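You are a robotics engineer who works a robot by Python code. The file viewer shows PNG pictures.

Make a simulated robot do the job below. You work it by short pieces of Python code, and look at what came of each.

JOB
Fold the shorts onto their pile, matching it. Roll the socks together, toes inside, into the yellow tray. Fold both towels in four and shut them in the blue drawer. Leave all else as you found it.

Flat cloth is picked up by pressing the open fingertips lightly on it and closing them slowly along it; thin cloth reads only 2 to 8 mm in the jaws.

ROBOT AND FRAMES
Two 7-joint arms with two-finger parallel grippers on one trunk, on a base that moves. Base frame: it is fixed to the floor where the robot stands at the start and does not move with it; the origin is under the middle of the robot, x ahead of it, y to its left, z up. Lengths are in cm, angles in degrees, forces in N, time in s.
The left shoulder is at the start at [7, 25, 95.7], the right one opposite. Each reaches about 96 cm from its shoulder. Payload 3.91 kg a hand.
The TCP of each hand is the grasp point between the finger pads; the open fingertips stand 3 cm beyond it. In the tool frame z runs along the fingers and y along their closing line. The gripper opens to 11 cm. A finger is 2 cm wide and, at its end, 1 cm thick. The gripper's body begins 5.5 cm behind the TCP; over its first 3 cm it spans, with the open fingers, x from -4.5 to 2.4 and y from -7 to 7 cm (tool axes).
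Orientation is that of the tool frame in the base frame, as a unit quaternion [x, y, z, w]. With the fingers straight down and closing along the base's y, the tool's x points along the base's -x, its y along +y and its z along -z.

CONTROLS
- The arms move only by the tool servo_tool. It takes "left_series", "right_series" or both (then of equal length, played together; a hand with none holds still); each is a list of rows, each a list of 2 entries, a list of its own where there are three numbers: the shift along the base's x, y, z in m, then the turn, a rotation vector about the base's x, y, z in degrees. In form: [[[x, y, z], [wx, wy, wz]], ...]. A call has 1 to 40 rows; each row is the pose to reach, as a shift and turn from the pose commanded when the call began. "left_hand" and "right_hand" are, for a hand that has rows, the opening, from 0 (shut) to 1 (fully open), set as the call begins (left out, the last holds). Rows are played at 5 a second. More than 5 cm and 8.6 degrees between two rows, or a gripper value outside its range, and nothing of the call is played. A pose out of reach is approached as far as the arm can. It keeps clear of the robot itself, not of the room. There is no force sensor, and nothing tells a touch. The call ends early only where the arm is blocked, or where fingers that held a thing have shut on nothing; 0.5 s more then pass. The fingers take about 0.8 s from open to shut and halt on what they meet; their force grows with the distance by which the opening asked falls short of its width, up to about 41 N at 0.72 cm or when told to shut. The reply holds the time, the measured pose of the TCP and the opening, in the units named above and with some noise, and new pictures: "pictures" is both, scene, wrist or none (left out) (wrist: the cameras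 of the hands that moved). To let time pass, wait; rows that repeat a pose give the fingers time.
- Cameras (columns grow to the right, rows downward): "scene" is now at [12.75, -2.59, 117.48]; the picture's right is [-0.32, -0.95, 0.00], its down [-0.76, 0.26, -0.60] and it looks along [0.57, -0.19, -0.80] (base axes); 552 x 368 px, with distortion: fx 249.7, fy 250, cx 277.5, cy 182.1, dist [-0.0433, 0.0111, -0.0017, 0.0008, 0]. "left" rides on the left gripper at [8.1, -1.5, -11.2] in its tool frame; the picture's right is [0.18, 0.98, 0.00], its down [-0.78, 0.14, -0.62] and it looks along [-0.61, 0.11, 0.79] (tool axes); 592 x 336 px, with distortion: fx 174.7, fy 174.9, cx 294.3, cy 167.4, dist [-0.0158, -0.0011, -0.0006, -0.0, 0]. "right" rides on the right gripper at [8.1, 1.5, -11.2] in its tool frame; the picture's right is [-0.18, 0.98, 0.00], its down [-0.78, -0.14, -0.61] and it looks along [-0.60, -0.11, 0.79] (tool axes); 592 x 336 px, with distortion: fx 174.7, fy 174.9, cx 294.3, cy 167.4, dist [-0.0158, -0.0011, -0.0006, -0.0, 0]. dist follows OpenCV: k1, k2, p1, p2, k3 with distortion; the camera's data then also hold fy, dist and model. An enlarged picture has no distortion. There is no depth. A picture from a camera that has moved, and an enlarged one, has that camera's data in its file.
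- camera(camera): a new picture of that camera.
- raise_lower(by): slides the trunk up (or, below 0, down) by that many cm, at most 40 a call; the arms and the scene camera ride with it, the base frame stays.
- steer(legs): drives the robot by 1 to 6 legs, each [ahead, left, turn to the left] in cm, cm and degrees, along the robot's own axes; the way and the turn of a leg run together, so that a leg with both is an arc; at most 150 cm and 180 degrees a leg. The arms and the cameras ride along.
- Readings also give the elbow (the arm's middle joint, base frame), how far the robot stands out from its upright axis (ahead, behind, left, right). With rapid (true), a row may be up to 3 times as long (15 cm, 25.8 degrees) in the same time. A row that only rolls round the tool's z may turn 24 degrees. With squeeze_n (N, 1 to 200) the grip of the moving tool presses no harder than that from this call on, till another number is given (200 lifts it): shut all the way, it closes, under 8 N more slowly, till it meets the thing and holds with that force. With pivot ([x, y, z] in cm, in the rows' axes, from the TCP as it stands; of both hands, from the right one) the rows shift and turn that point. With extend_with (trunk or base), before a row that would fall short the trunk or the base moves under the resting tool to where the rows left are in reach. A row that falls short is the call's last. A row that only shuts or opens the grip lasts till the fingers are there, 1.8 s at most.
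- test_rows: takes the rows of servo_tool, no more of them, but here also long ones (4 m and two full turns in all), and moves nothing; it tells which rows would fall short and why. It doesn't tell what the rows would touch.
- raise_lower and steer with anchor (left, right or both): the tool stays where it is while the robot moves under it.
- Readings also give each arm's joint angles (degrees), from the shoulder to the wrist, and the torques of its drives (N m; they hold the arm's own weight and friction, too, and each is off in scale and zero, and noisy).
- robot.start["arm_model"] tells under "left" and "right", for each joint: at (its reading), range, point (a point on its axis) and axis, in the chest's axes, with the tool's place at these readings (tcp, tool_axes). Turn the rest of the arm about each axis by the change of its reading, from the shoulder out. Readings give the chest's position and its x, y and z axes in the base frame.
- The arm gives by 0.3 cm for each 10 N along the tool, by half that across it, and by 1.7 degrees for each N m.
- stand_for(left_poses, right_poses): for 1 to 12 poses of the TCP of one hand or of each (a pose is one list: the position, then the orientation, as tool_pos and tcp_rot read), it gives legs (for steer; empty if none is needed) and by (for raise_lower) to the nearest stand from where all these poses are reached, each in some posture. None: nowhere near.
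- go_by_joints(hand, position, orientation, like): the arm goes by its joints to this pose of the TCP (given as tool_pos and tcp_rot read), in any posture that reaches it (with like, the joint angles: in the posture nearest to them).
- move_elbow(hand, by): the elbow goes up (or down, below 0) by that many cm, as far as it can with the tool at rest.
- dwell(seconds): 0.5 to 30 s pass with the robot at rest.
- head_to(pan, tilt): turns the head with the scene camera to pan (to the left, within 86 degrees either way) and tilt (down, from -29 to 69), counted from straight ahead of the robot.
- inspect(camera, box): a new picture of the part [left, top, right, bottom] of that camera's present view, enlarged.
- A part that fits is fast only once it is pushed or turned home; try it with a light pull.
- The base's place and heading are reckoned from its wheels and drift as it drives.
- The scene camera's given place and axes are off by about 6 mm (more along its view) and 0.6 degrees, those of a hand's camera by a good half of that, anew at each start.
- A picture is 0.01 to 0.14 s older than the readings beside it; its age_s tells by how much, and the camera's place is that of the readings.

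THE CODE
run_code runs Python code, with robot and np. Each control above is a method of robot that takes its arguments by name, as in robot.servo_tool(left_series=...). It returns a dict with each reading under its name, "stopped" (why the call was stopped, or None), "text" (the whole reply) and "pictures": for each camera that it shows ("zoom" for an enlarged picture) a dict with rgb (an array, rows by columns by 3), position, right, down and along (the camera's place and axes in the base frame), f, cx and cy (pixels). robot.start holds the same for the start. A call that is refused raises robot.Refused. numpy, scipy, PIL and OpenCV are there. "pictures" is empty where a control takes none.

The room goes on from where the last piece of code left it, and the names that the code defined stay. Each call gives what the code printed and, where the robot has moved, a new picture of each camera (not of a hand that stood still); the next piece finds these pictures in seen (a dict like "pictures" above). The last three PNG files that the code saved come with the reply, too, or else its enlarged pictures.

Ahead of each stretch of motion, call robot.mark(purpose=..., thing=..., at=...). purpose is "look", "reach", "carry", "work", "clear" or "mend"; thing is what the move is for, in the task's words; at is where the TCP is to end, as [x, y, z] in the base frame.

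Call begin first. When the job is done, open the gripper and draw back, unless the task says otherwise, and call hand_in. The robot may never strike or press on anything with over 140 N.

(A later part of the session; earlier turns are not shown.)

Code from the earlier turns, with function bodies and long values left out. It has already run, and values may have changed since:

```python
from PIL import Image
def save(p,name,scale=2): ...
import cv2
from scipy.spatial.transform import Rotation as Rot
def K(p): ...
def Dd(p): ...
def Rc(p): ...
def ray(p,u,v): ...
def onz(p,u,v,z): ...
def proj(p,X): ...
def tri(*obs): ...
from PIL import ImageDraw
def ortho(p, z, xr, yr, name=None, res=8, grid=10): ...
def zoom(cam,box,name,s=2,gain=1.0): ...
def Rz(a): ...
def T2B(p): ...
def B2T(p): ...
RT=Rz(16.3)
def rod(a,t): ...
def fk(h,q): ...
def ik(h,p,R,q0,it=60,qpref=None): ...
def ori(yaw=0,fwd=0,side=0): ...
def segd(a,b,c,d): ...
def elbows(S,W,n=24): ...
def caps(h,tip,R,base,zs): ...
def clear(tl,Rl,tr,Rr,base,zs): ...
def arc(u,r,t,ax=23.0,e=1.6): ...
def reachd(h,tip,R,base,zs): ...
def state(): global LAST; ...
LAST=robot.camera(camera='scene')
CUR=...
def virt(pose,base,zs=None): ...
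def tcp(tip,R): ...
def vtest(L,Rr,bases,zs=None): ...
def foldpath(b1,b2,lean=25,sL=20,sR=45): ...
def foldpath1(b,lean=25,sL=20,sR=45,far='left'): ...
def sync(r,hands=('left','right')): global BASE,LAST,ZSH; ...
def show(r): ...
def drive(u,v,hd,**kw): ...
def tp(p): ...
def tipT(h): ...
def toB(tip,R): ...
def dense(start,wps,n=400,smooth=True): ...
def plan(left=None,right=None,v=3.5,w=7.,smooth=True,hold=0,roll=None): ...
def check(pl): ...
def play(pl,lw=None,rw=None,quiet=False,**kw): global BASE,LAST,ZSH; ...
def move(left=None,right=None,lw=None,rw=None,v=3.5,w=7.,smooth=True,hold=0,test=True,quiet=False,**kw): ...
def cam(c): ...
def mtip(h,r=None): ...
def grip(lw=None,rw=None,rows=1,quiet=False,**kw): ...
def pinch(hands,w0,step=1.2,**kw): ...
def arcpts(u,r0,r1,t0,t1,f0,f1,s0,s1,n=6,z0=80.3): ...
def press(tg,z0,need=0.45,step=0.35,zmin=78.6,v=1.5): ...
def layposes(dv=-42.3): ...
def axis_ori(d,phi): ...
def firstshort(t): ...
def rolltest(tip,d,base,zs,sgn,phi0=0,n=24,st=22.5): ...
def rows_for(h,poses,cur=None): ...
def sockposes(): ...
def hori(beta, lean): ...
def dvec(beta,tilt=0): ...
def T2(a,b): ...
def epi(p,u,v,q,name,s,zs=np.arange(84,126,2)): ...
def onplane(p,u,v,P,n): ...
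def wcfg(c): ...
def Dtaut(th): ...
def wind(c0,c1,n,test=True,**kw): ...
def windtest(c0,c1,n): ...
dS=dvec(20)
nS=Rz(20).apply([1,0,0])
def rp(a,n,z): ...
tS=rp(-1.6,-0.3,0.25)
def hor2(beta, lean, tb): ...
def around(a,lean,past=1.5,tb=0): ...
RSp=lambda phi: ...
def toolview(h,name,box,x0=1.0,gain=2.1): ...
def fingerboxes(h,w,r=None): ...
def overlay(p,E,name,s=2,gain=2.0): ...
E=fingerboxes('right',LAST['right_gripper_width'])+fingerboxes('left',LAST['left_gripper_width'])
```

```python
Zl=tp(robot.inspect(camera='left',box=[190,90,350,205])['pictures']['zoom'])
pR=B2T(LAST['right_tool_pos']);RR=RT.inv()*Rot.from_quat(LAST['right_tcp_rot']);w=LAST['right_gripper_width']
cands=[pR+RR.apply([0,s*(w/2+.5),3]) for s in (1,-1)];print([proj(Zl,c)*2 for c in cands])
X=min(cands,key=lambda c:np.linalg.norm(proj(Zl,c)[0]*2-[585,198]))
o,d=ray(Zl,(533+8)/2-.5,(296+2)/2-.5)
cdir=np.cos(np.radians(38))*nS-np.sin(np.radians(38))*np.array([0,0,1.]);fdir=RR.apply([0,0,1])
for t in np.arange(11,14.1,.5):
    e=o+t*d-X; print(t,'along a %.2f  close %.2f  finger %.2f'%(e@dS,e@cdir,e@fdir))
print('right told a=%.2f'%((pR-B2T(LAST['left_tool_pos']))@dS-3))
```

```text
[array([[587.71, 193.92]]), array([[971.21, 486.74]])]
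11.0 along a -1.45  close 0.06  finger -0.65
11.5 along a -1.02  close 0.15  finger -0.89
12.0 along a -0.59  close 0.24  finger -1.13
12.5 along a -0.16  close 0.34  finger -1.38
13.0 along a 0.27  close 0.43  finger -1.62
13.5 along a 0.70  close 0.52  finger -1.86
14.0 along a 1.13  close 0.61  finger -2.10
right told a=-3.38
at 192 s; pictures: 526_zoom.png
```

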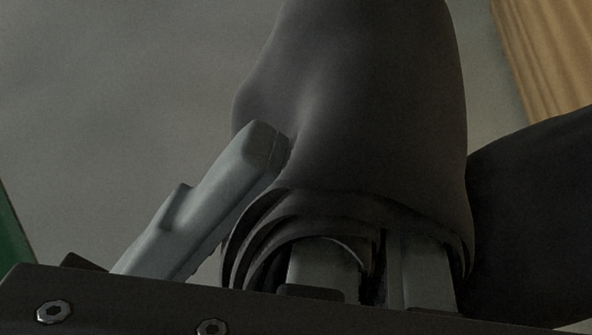

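```python
OFF=0.7*dS-0.2*cdir+1.0*fdir
def around2(a,lean,past=1.5,tb=0):
    R=hor2(20,lean,tb); return rp(a,0,0)+past*R.apply([0,0,1])+OFF,R
robot.mark(purpose="mend",thing="sock roll (strip it along the fingers)",at=list(T2B(rp(-6,1,1))))
r=grip(rw=7.8,squeeze_n=200,quiet=True)
r=move(right=[around2(-6.9,-38,1.0,12)],v=1.2,w=4)
overlay(tp(robot.inspect(camera='scene',box=[235,140,325,210])['pictures']['zoom']),[],'s0.png')
r=grip(rw=4.4,squeeze_n=3)
r=grip(lw=0.8,squeeze_n=200)
overlay(tp(robot.inspect(camera='left',box=[190,90,390,215])['pictures']['zoom']),[],'l.png')
overlay(tp(robot.inspect(camera='scene',box=[235,140,325,210])['pictures']['zoom']),[],'s.png')
```

```text
t 198.8 stop=None base(T) [15.84 25.67] hd 0.0 zs 125.5
 left tip(T) [ 69.68  12.5  101.24] err [0.01 0.1  0.  ] 0.1deg w 0.48 q [88, 20, -126, 107, -70, -40, -138]
 right tip(T) [66.14 18.21 99.9 ] err [-0.03  0.27  0.07] 0.2deg w 7.84 q [95, 20, -110, 83, 130, -94, -49]
t 201.4 stop=None base(T) [15.84 25.67] hd 0.0 zs 125.5
 left tip(T) [ 69.69  12.52 101.24] err [0.02 0.12 0.  ] 0.2deg w 0.44 q [88, 20, -126, 107, -70, -40, -138]
 right tip(T) [66.11 18.18 99.89] err [-0.06  0.24  0.06] 0.3deg w 5.28 q [95, 20, -111, 83, 131, -94, -50]
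t 202.6 stop=None base(T) [15.84 25.67] hd 0.0 zs 125.5
 left tip(T) [ 69.62  12.5  101.21] err [-0.04  0.1  -0.03] 0.3deg w 0.56 q [88, 20, -126, 107, -70, -40, -138]
 right tip(T) [66.09 18.16 99.91] err [-0.09  0.22  0.08] 0.1deg w 5.20 q [95, 21, -111, 83, 131, -94, -50]
at 203 s; pictures: scene, right, s0.png, l.png, s.png
```

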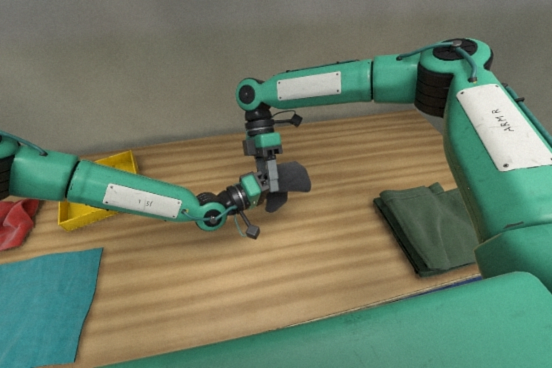

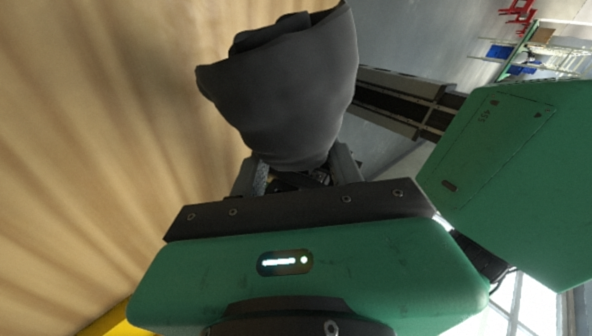

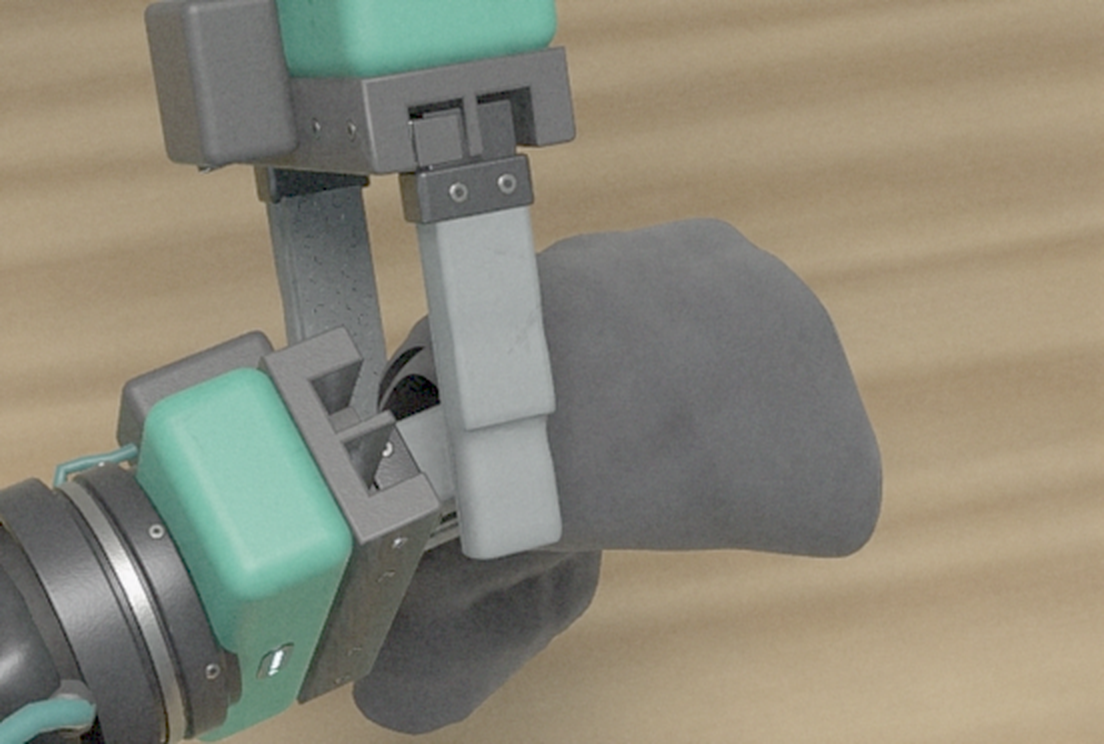

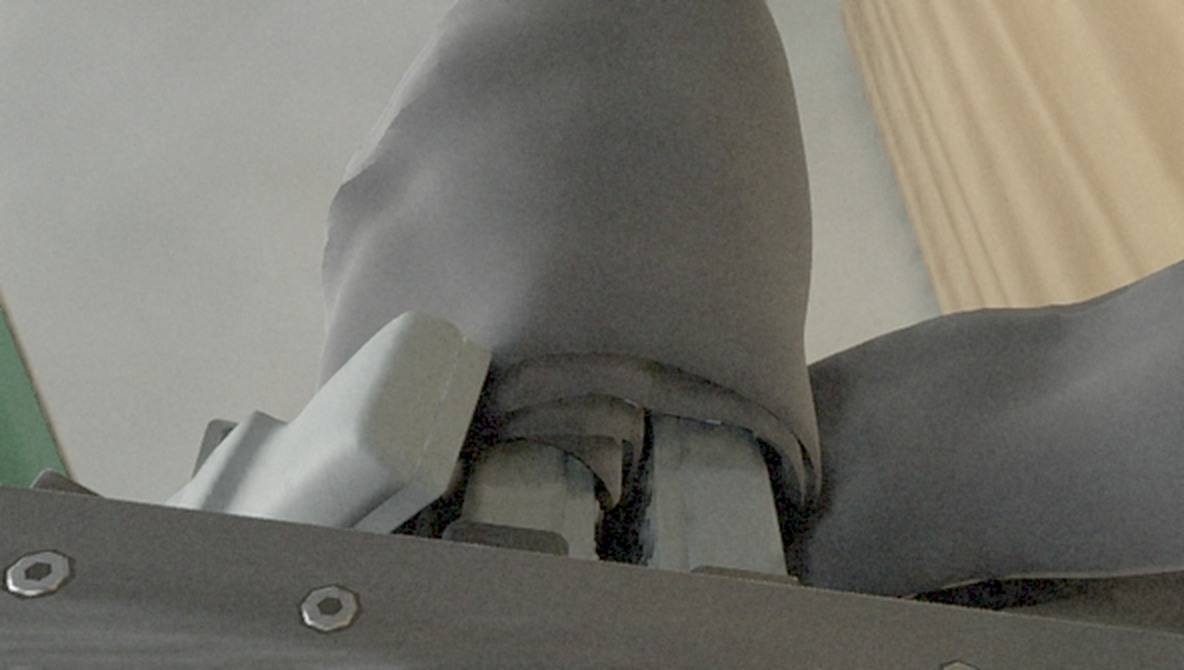

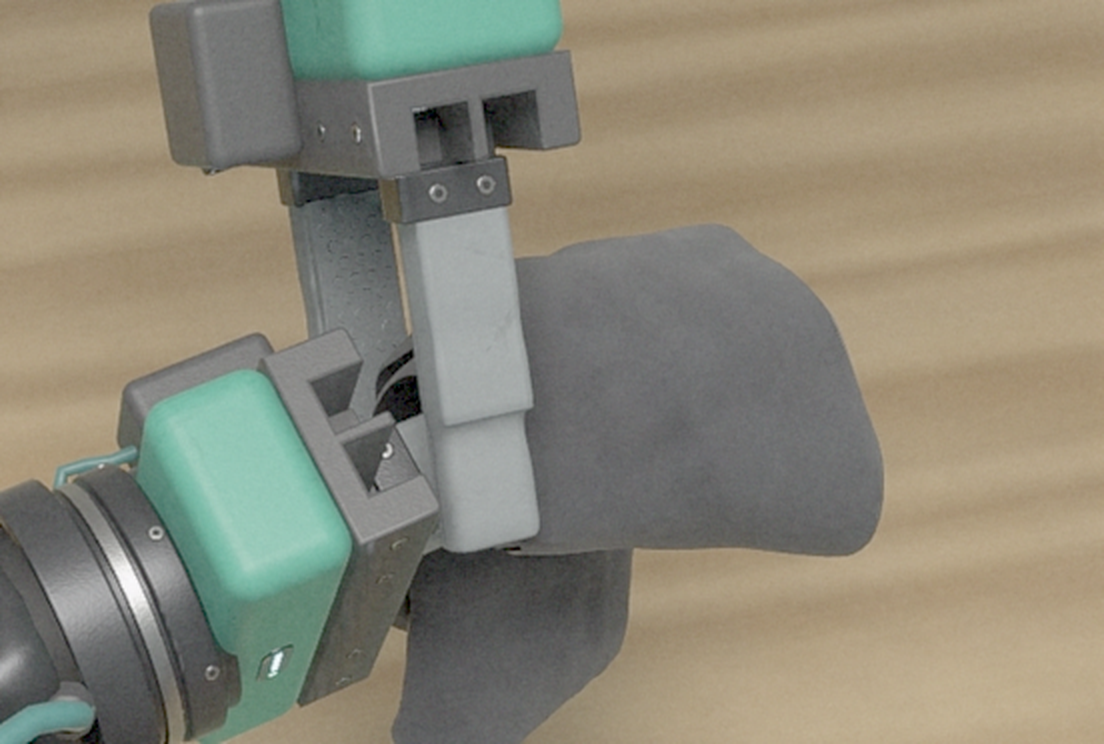

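```python
r=move(right=[around2(-7.35,-38,1.0,0)],rw=6.4,v=1.0,w=4,hold=1,squeeze_n=200)
r=grip(rw=4.2,squeeze_n=3)
overlay(tp(robot.inspect(camera='left',box=[190,90,390,215])['pictures']['zoom']),[],'l.png')
overlay(tp(robot.inspect(camera='scene',box=[235,140,325,210])['pictures']['zoom']),[],'s.png')
overlay(tp(robot.inspect(camera='right',box=[200,90,400,215])['pictures']['zoom']),[],'r.png')
```

```text
t 205.2 stop=None base(T) [15.84 25.67] hd 0.0 zs 125.6
 left tip(T) [ 69.59  12.53 101.28] err [-0.07  0.13  0.04] 0.2deg w 0.72 q [88, 20, -126, 107, -70, -40, -138]
 right tip(T) [66.08 18.41 99.88] err [-0.01  0.23  0.08] 0.2deg w 6.36 q [98, 15, -114, 83, 126, -98, -48]
t 206.4 stop=None base(T) [15.84 25.67] hd 0.0 zs 125.6
 left tip(T) [ 69.62  12.55 101.23] err [-0.04  0.15 -0.01] 0.2deg w 0.64 q [88, 20, -126, 107, -70, -40, -138]
 right tip(T) [66.03 18.45 99.87] err [-0.03  0.28  0.06] 0.3deg w 5.16 q [98, 15, -114, 83, 126, -98, -48]
at 207 s; pictures: scene, right, l.png, s.png, r.png
```

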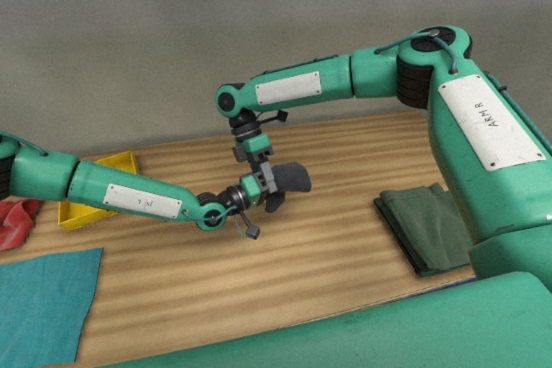

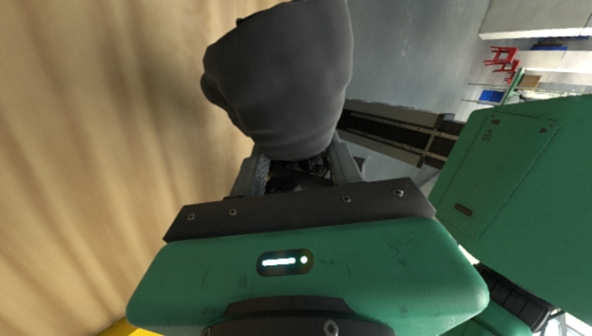

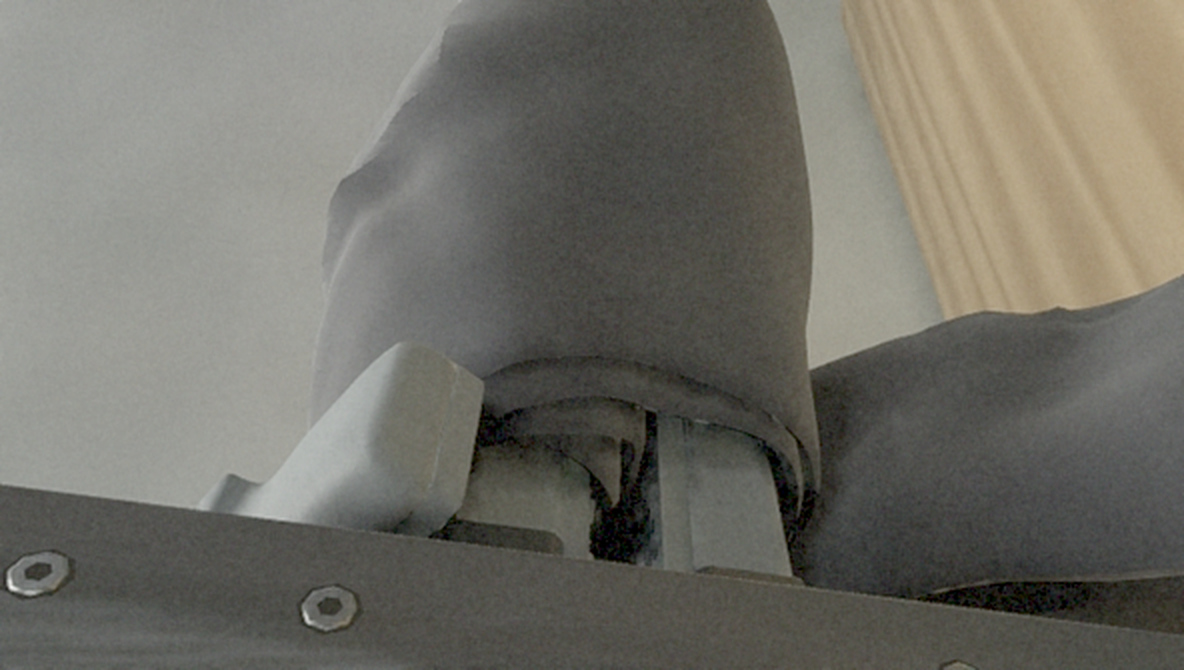

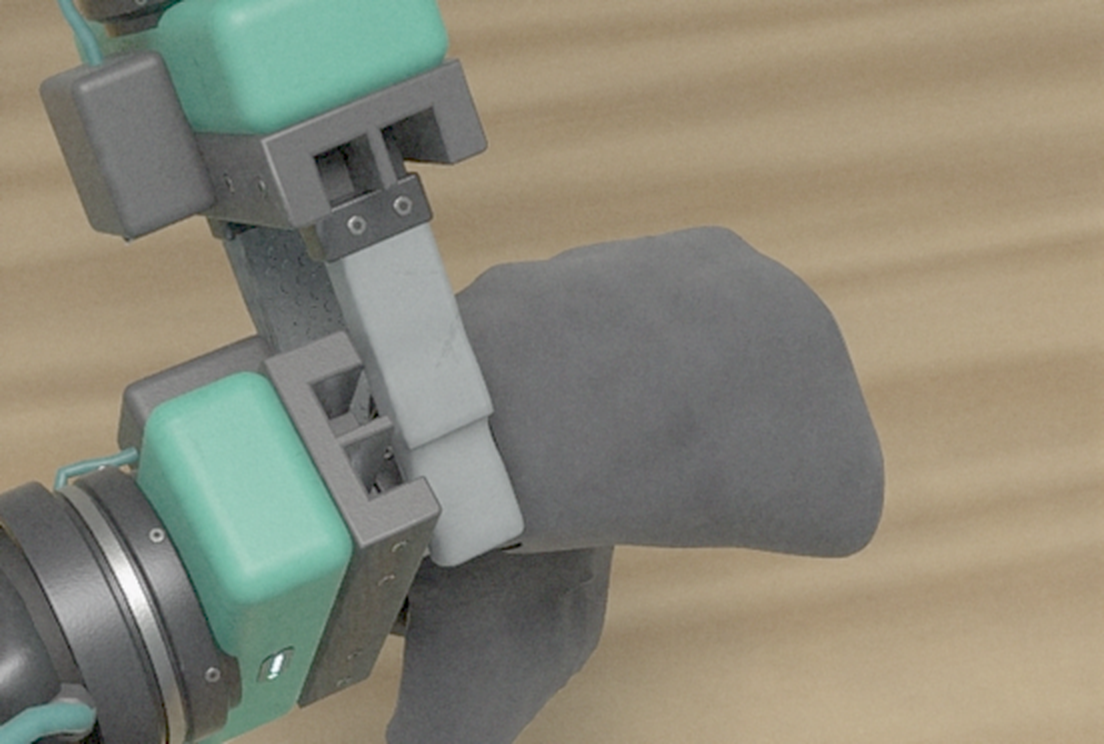

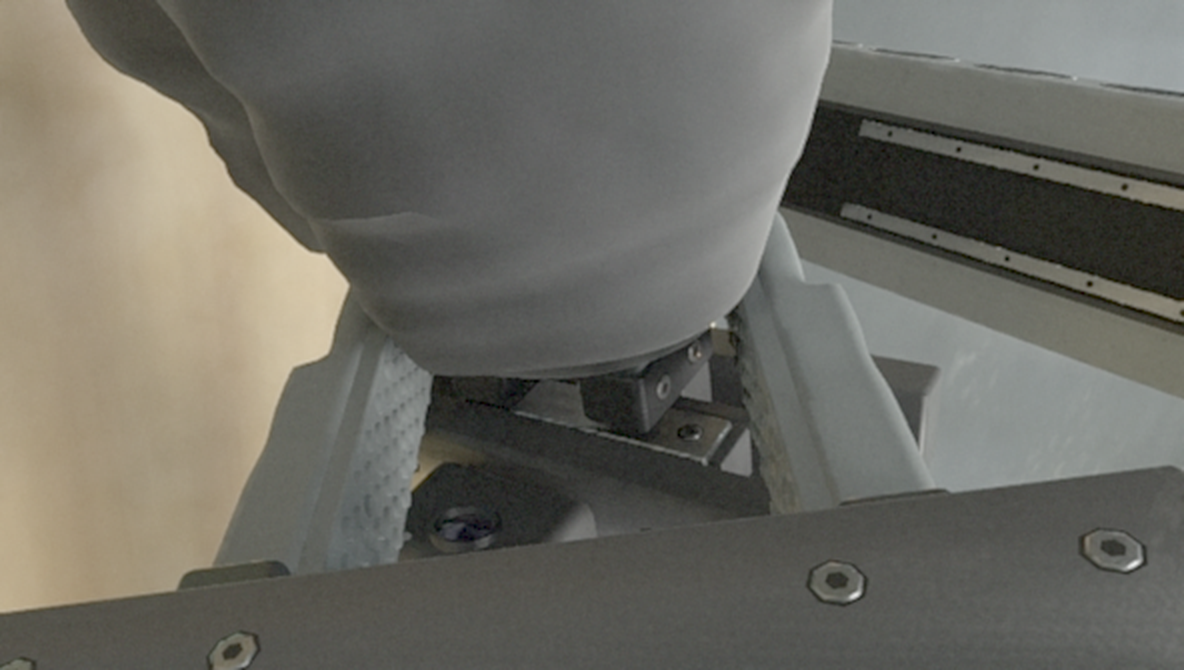

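```python
r=move(left=[(rp(-1.5,-0.1,0.1),RSp(470))],v=0.4,test=False)
overlay(tp(robot.inspect(camera='left',box=[190,70,390,215])['pictures']['zoom']),[],'l.png')
overlay(tp(robot.inspect(camera='scene',box=[230,140,320,210])['pictures']['zoom']),[],'s.png')
overlay(tp(robot.inspect(camera='right',box=[180,0,420,215])['pictures']['zoom']),[],'r.png')
```

```text
t 208.2 stop=None base(T) [15.84 25.67] hd 0.0 zs 125.6
 left tip(T) [ 69.15  13.72 101.3 ] err [ 0.09 -0.05 -0.04] 0.2deg w 0.64 q [88, 22, -127, 108, -71, -40, -138]
 right tip(T) [65.91 18.68 99.96] err [-0.14  0.49  0.14] 0.6deg w 5.20 q [98, 15, -113, 83, 127, -98, -48]
at 208 s; pictures: scene, left, l.png, s.png, r.png
```

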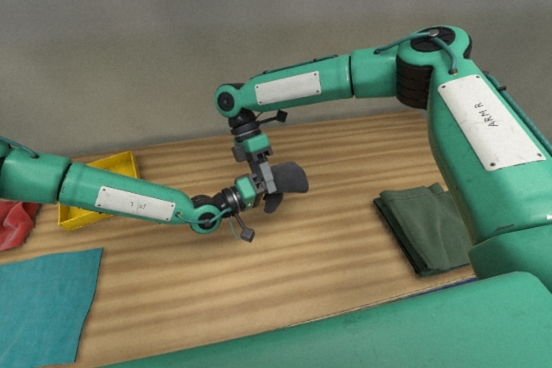

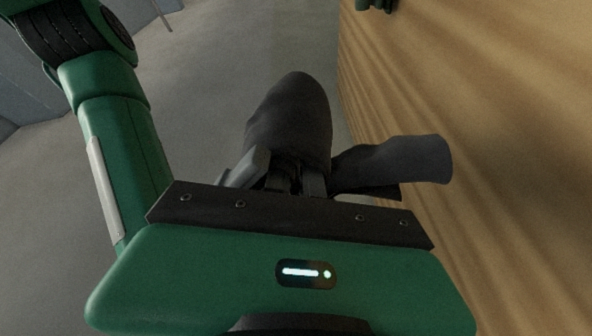

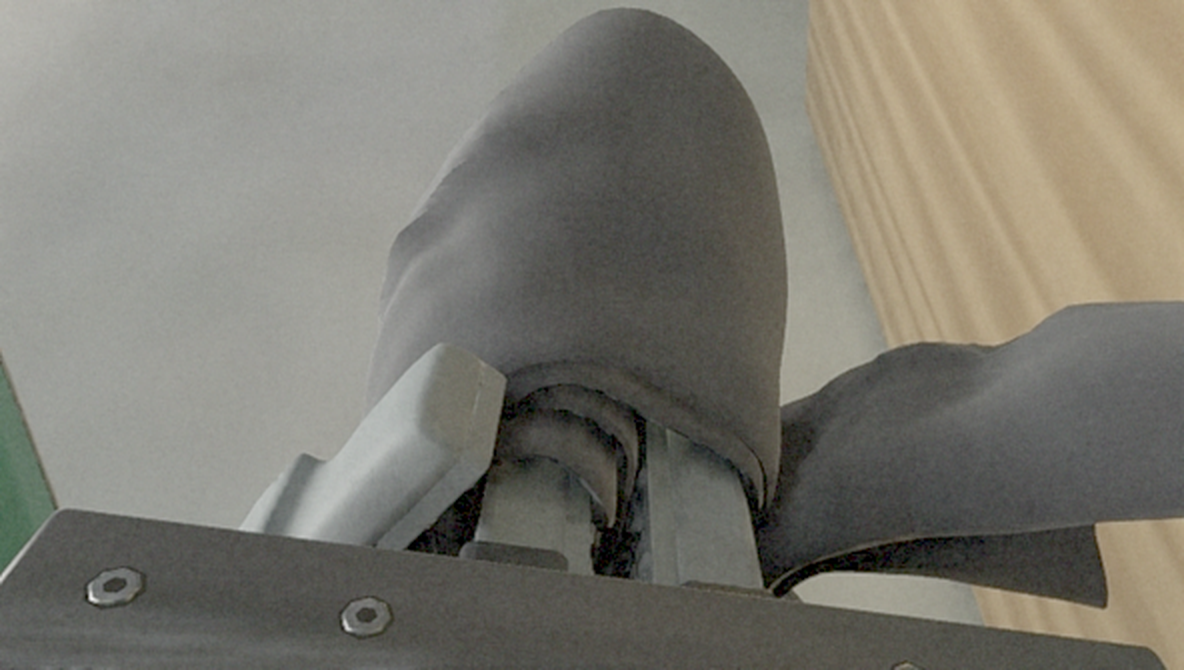

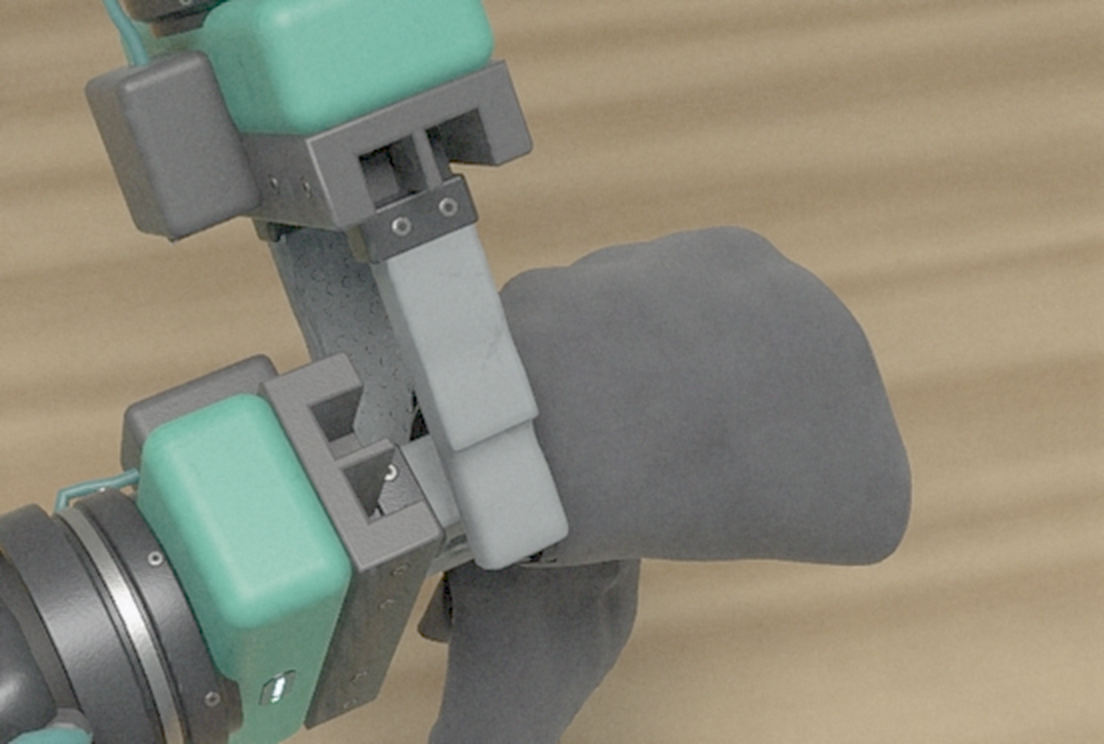

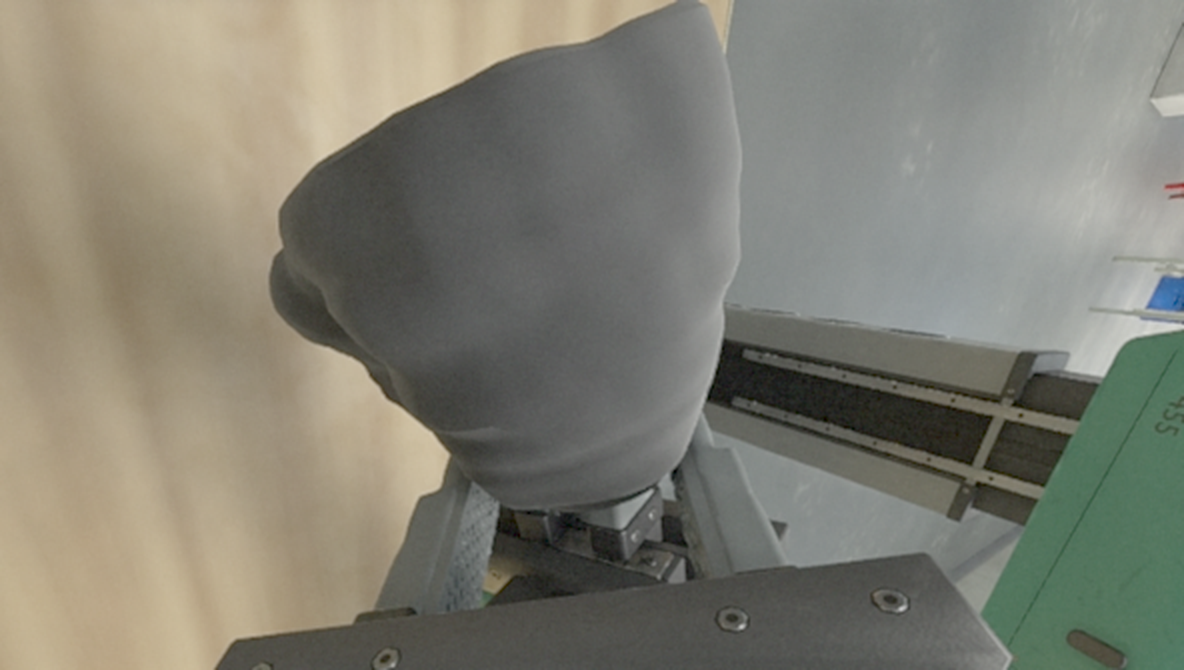

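```python
tS=rp(-1.5,-0.1,0.1)
r=grip(lw=1.7,rw=7.6,squeeze_n=200)
overlay(tp(robot.inspect(camera='left',box=[190,70,390,215])['pictures']['zoom']),[],'l0.png')
p_,R_=around2(-7.45,-38,1.2,0)
r=move(left=[(tS,RSp(470))],right=[(p_+0.9*cdir,R_)],lw=0.75,v=1,hold=2,test=False)
overlay(tp(robot.inspect(camera='left',box=[190,70,390,215])['pictures']['zoom']),[],'l.png')
overlay(tp(robot.inspect(camera='right',box=[220,100,400,205])['pictures']['zoom']),[],'r.png')
```

```text
t 208.8 stop=None base(T) [15.84 25.67] hd 0.0 zs 125.6
 left tip(T) [ 69.01  13.92 101.32] err [-0.05  0.14 -0.02] 0.3deg w 1.60 q [88, 22, -127, 109, -71, -40, -138]
 right tip(T) [66.06 18.43 99.83] err [-0.02  0.26  0.02] 0.2deg w 7.60 q [98, 15, -114, 83, 126, -98, -49]
t 210.3 stop=None base(T) [15.84 25.67] hd 0.0 zs 125.6
 left tip(T) [ 69.04  13.96 101.3 ] err [-0.01  0.19 -0.04] 0.3deg w 0.64 q [88, 22, -127, 109, -71, -40, -138]
 right tip(T) [65.92 20.11 99.25] err [-0.07  0.27  0.05] 0.2deg w 7.60 q [96, 13, -113, 81, 126, -98, -48]
at 211 s; pictures: scene, right, l0.png, l.png, r.png
```

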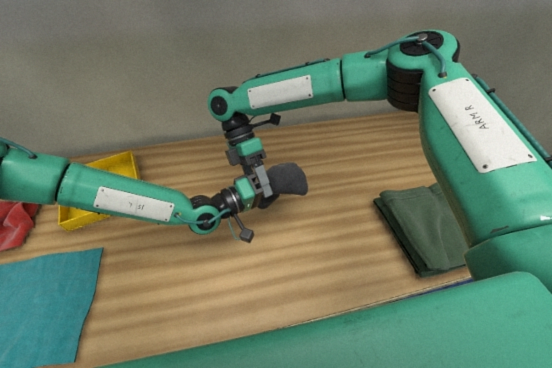

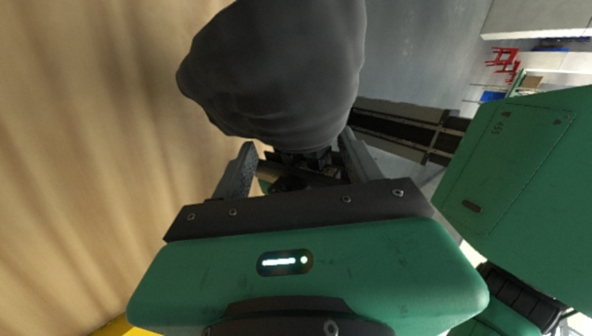

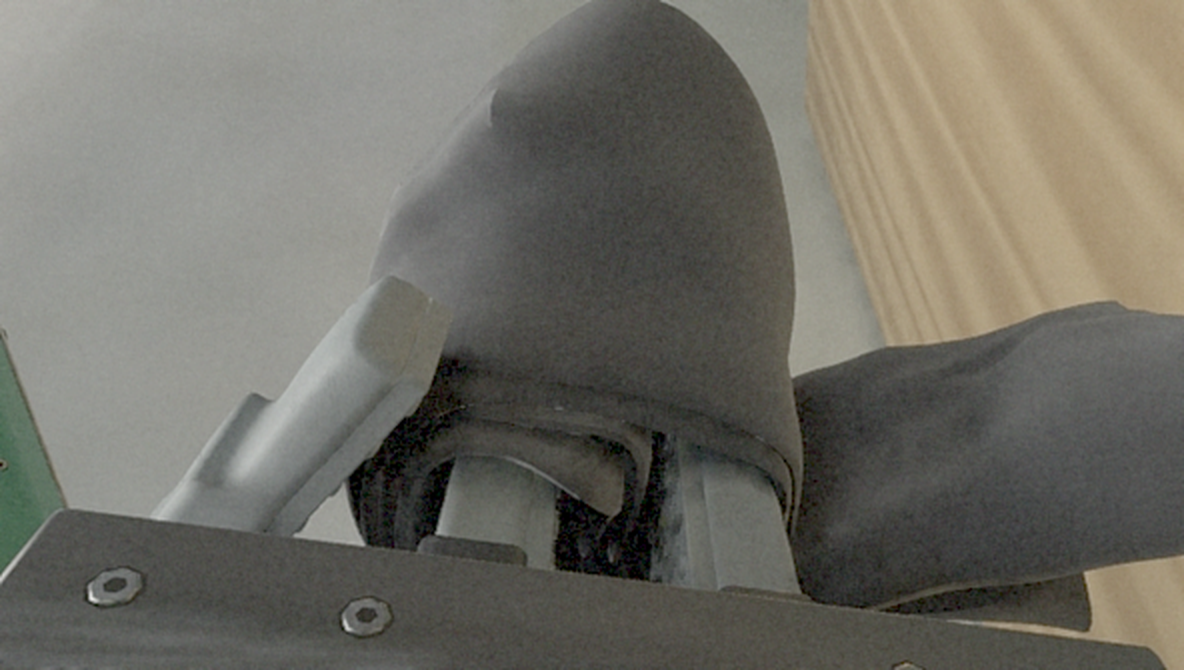

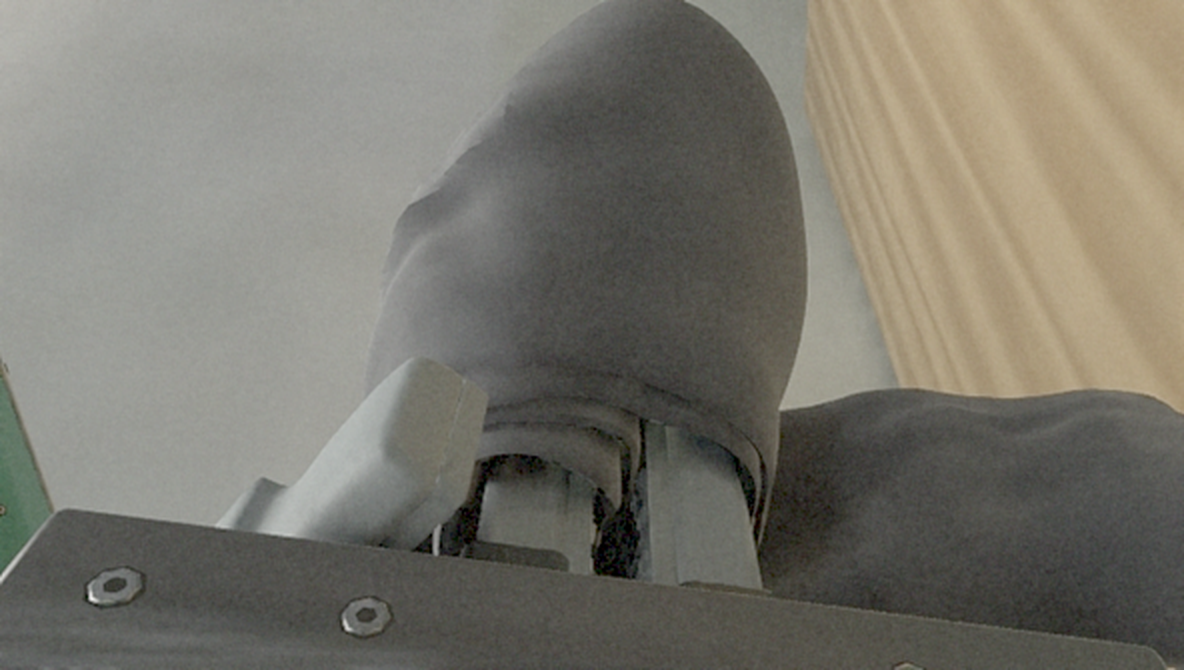

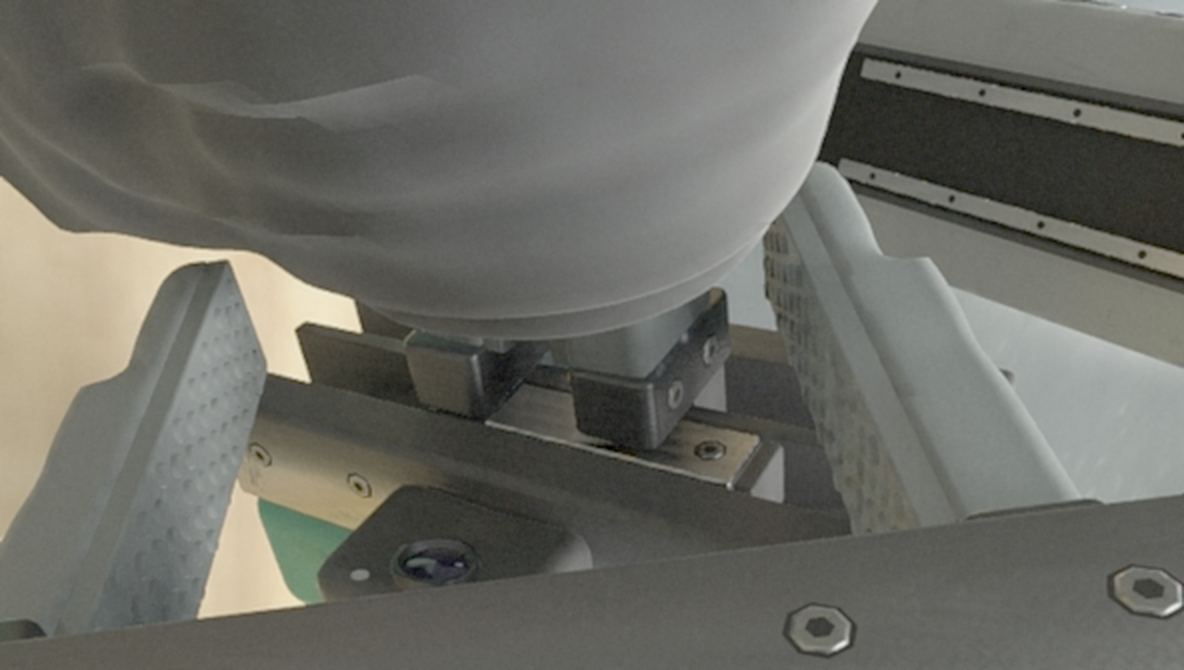

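```python
r=move(right=[(p_+1.55*cdir,R_)],v=0.5,test=False,quiet=True)
overlay(tp(robot.inspect(camera='left',box=[190,70,390,215])['pictures']['zoom']),[],'l0.png')
r=move(left=[(rp(-1.8,0,0),RSp(470))],v=0.5,test=False)
overlay(tp(robot.inspect(camera='left',box=[190,70,390,215])['pictures']['zoom']),[],'l.png')
overlay(tp(robot.inspect(camera='right',box=[200,60,420,205])['pictures']['zoom']),[],'r.png')
```

```text
t 214.2 stop=None base(T) [15.84 25.67] hd 0.0 zs 125.6
 left tip(T) [ 68.41  15.63 101.37] err [-0.04  0.16  0.03] 0.1deg w 0.40 q [86, 26, -125, 111, -73, -38, -140]
 right tip(T) [66.4  20.22 98.83] err [-0.06  0.2   0.03] 0.2deg w 7.60 q [96, 12, -113, 80, 126, -98, -48]
at 215 s; pictures: scene, right, left, l0.png, l.png, r.png
```

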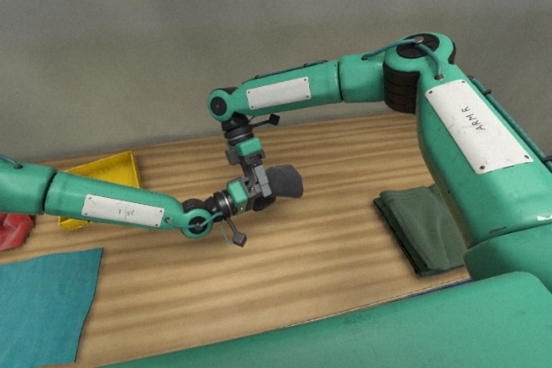

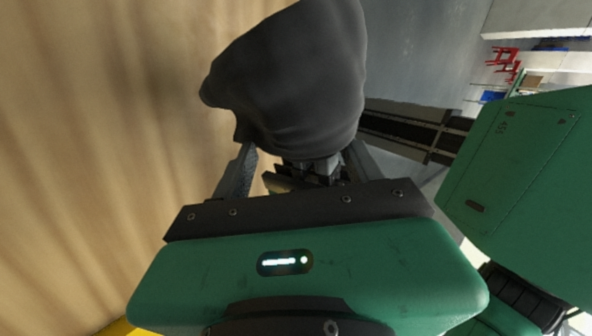

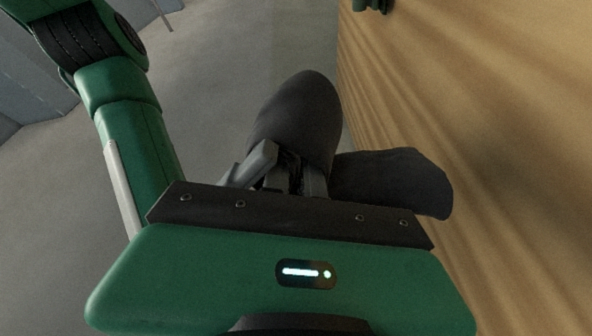

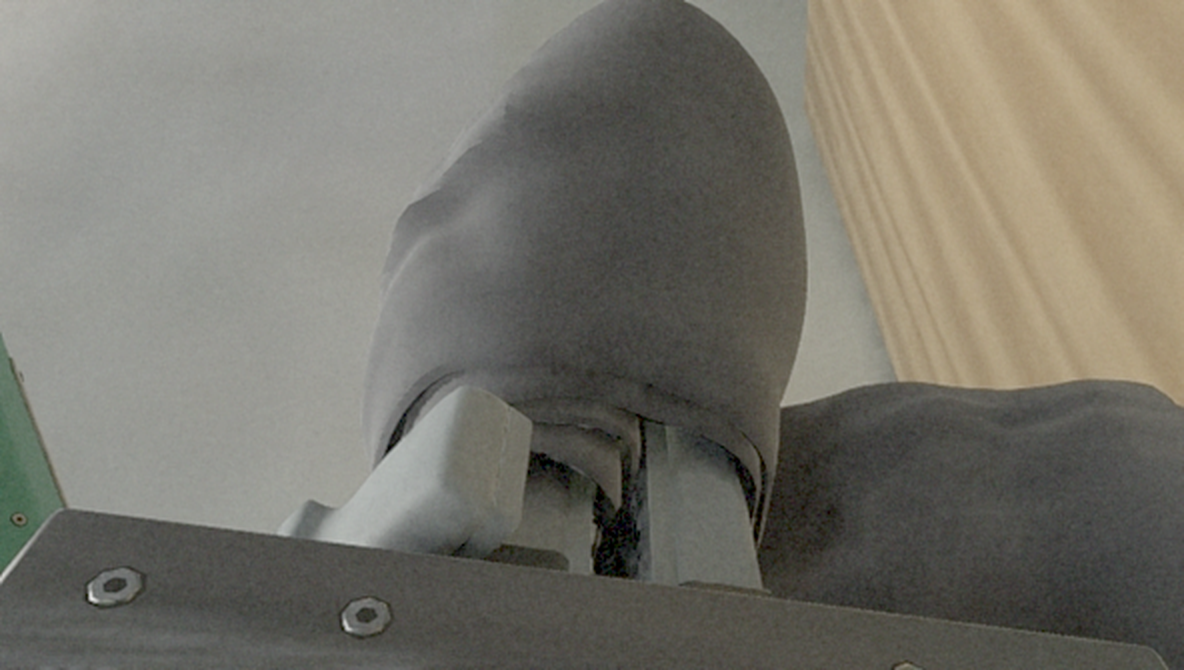

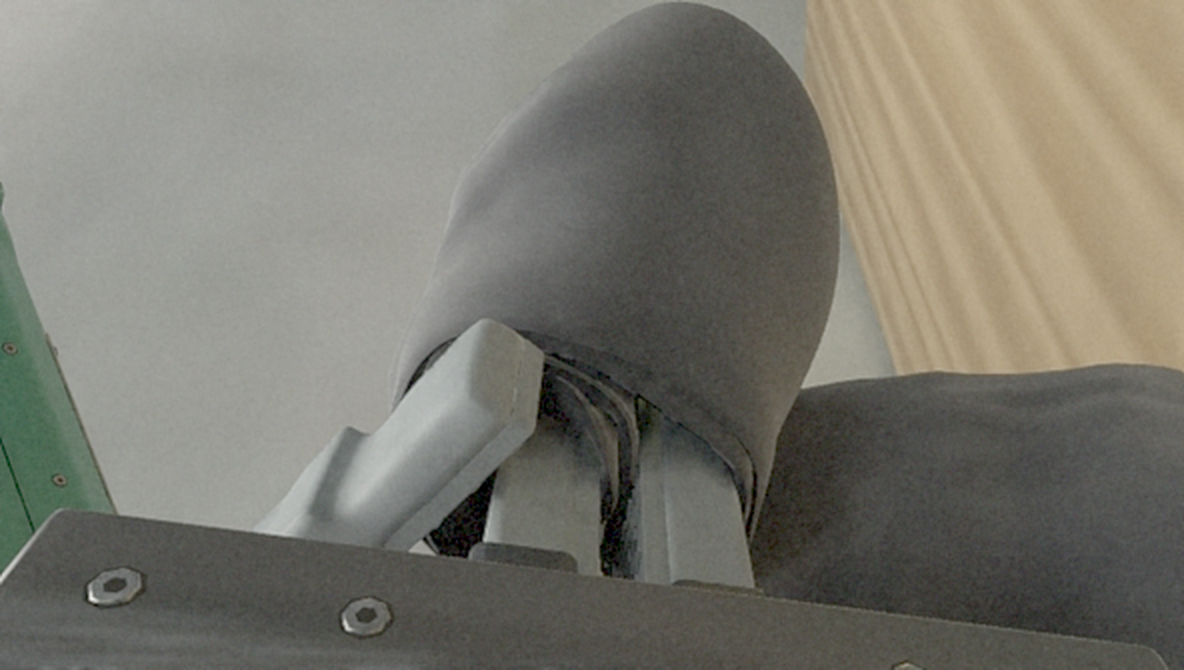

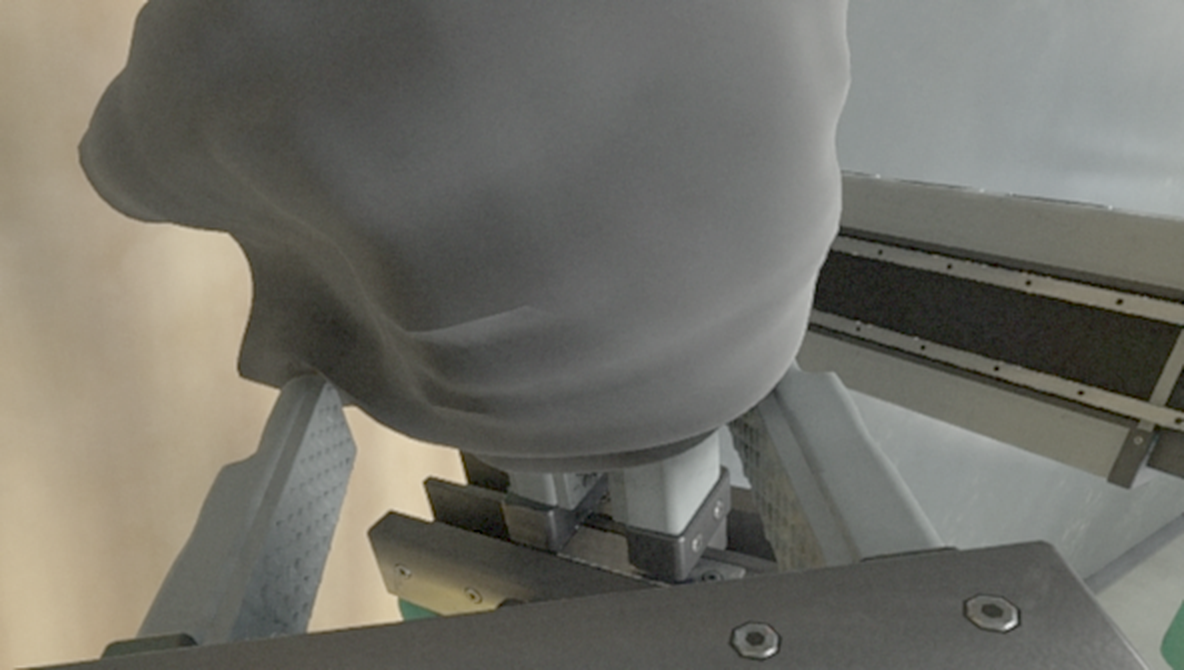

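```python
import inspect
print(CUR); print(OFF,cdir,fdir,tS,dS,nS)
print(mtip('left'),mtip('right'))
print([k for k in LAST.keys()])
print(LAST['text'][:2500])
ps=cam('scene'); save(ps,'s.png') if False else None
```

```text
{'left': (array([ 59.58,  36.47, 101.35]), Rotation.from_matrix(array([[-0.76,  0.28,  0.59],
                            [-0.56,  0.2 , -0.81],
                            [-0.34, -0.94,  0.  ]]))), 'right': (array([ 59.67,  38.96, 101.16]), Rotation.from_matrix(array([[ 0.59, -0.64, -0.5 ],
                            [-0.81, -0.47, -0.36],
                            [ 0.  ,  0.62, -0.79]])))}
[-0.5  -0.93 -0.65] [ 0.74  0.27 -0.62] [-0.59 -0.21 -0.78] [ 69.06  13.78 101.35] [ 0.34 -0.94  0.  ] [0.94 0.34 0.  ]
[ 68.41  15.63 101.37] [66.4  20.22 98.83]
['stopped', 'text', 't', 'left_tool_pos', 'left_tcp_rot', 'left_gripper_width', 'left_joint angles', 'left_joint torques', 'left_elbow', 'right_tool_pos', 'right_tcp_rot', 'right_gripper_width', 'right_joint angles', 'right_joint torques', 'right_elbow', "left joints allow a turn about the tool's z of", 'trunk travel left (down, up)', 'robot x, y, heading', 'stands out', 'chest position', 'chest axes', 'head pan, tilt', 'pictures']
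t: 214.2
left_tool_pos: [59.5, 36.62, 101.38]
left_tcp_rot: [-0.1, 0.701, -0.623, 0.333]
left_gripper_width: 0.4
left_joint angles: [86.1, 26.3, -124.9, 110.7, -73.0, -37.8, -139.6]
left_joint torques: [21.61, -0.84, 8.22, 3.33, -0.08, -0.84, -0.18]
left_elbow: [37.83, 81.12, 122.0]
right_tool_pos: [59.55, 39.14, 101.19]
right_tcp_rot: [0.844, -0.426, -0.148, 0.29]
right_gripper_width: 7.6
right_joint angles: [95.9, 12.4, -113.0, 80.0, 125.7, -97.9, -48.4]
right_joint torques: [29.43, 2.86, 8.32, -1.94, 0.17, -0.61, -0.07]
right_elbow: [61.1, 11.8, 128.89]
left joints allow a turn about the tool's z of: [40.0, -360.0]
trunk travel left (down, up): [-69.0, 25.0]
robot x, y, heading: [8.0, 29.08, 16.3]
stands out: [70.0, 29.0, 49.0, 40.0]
chest position: [8.19, 29.52, 125.58]
chest axes: [[0.96, 0.28, -0.0045], [-0.28, 0.96, -0.0003], [0.0042, 0.0015, 1.0]]
head pan, tilt: [-12.0, 50.0]
at 217 s; pictures: none, as the robot has not moved
```

```python
ps=cam('scene'); pl_=cam('left'); pr_=cam('right')
print(proj(ps,rp(-1.8,0,0)))
save(ps,'s.png'); save(pl_,'l.png'); save(pr_,'r.png')
```

```text
[[279.23 176.82]]
at 219 s; pictures: s.png, l.png, r.png
```

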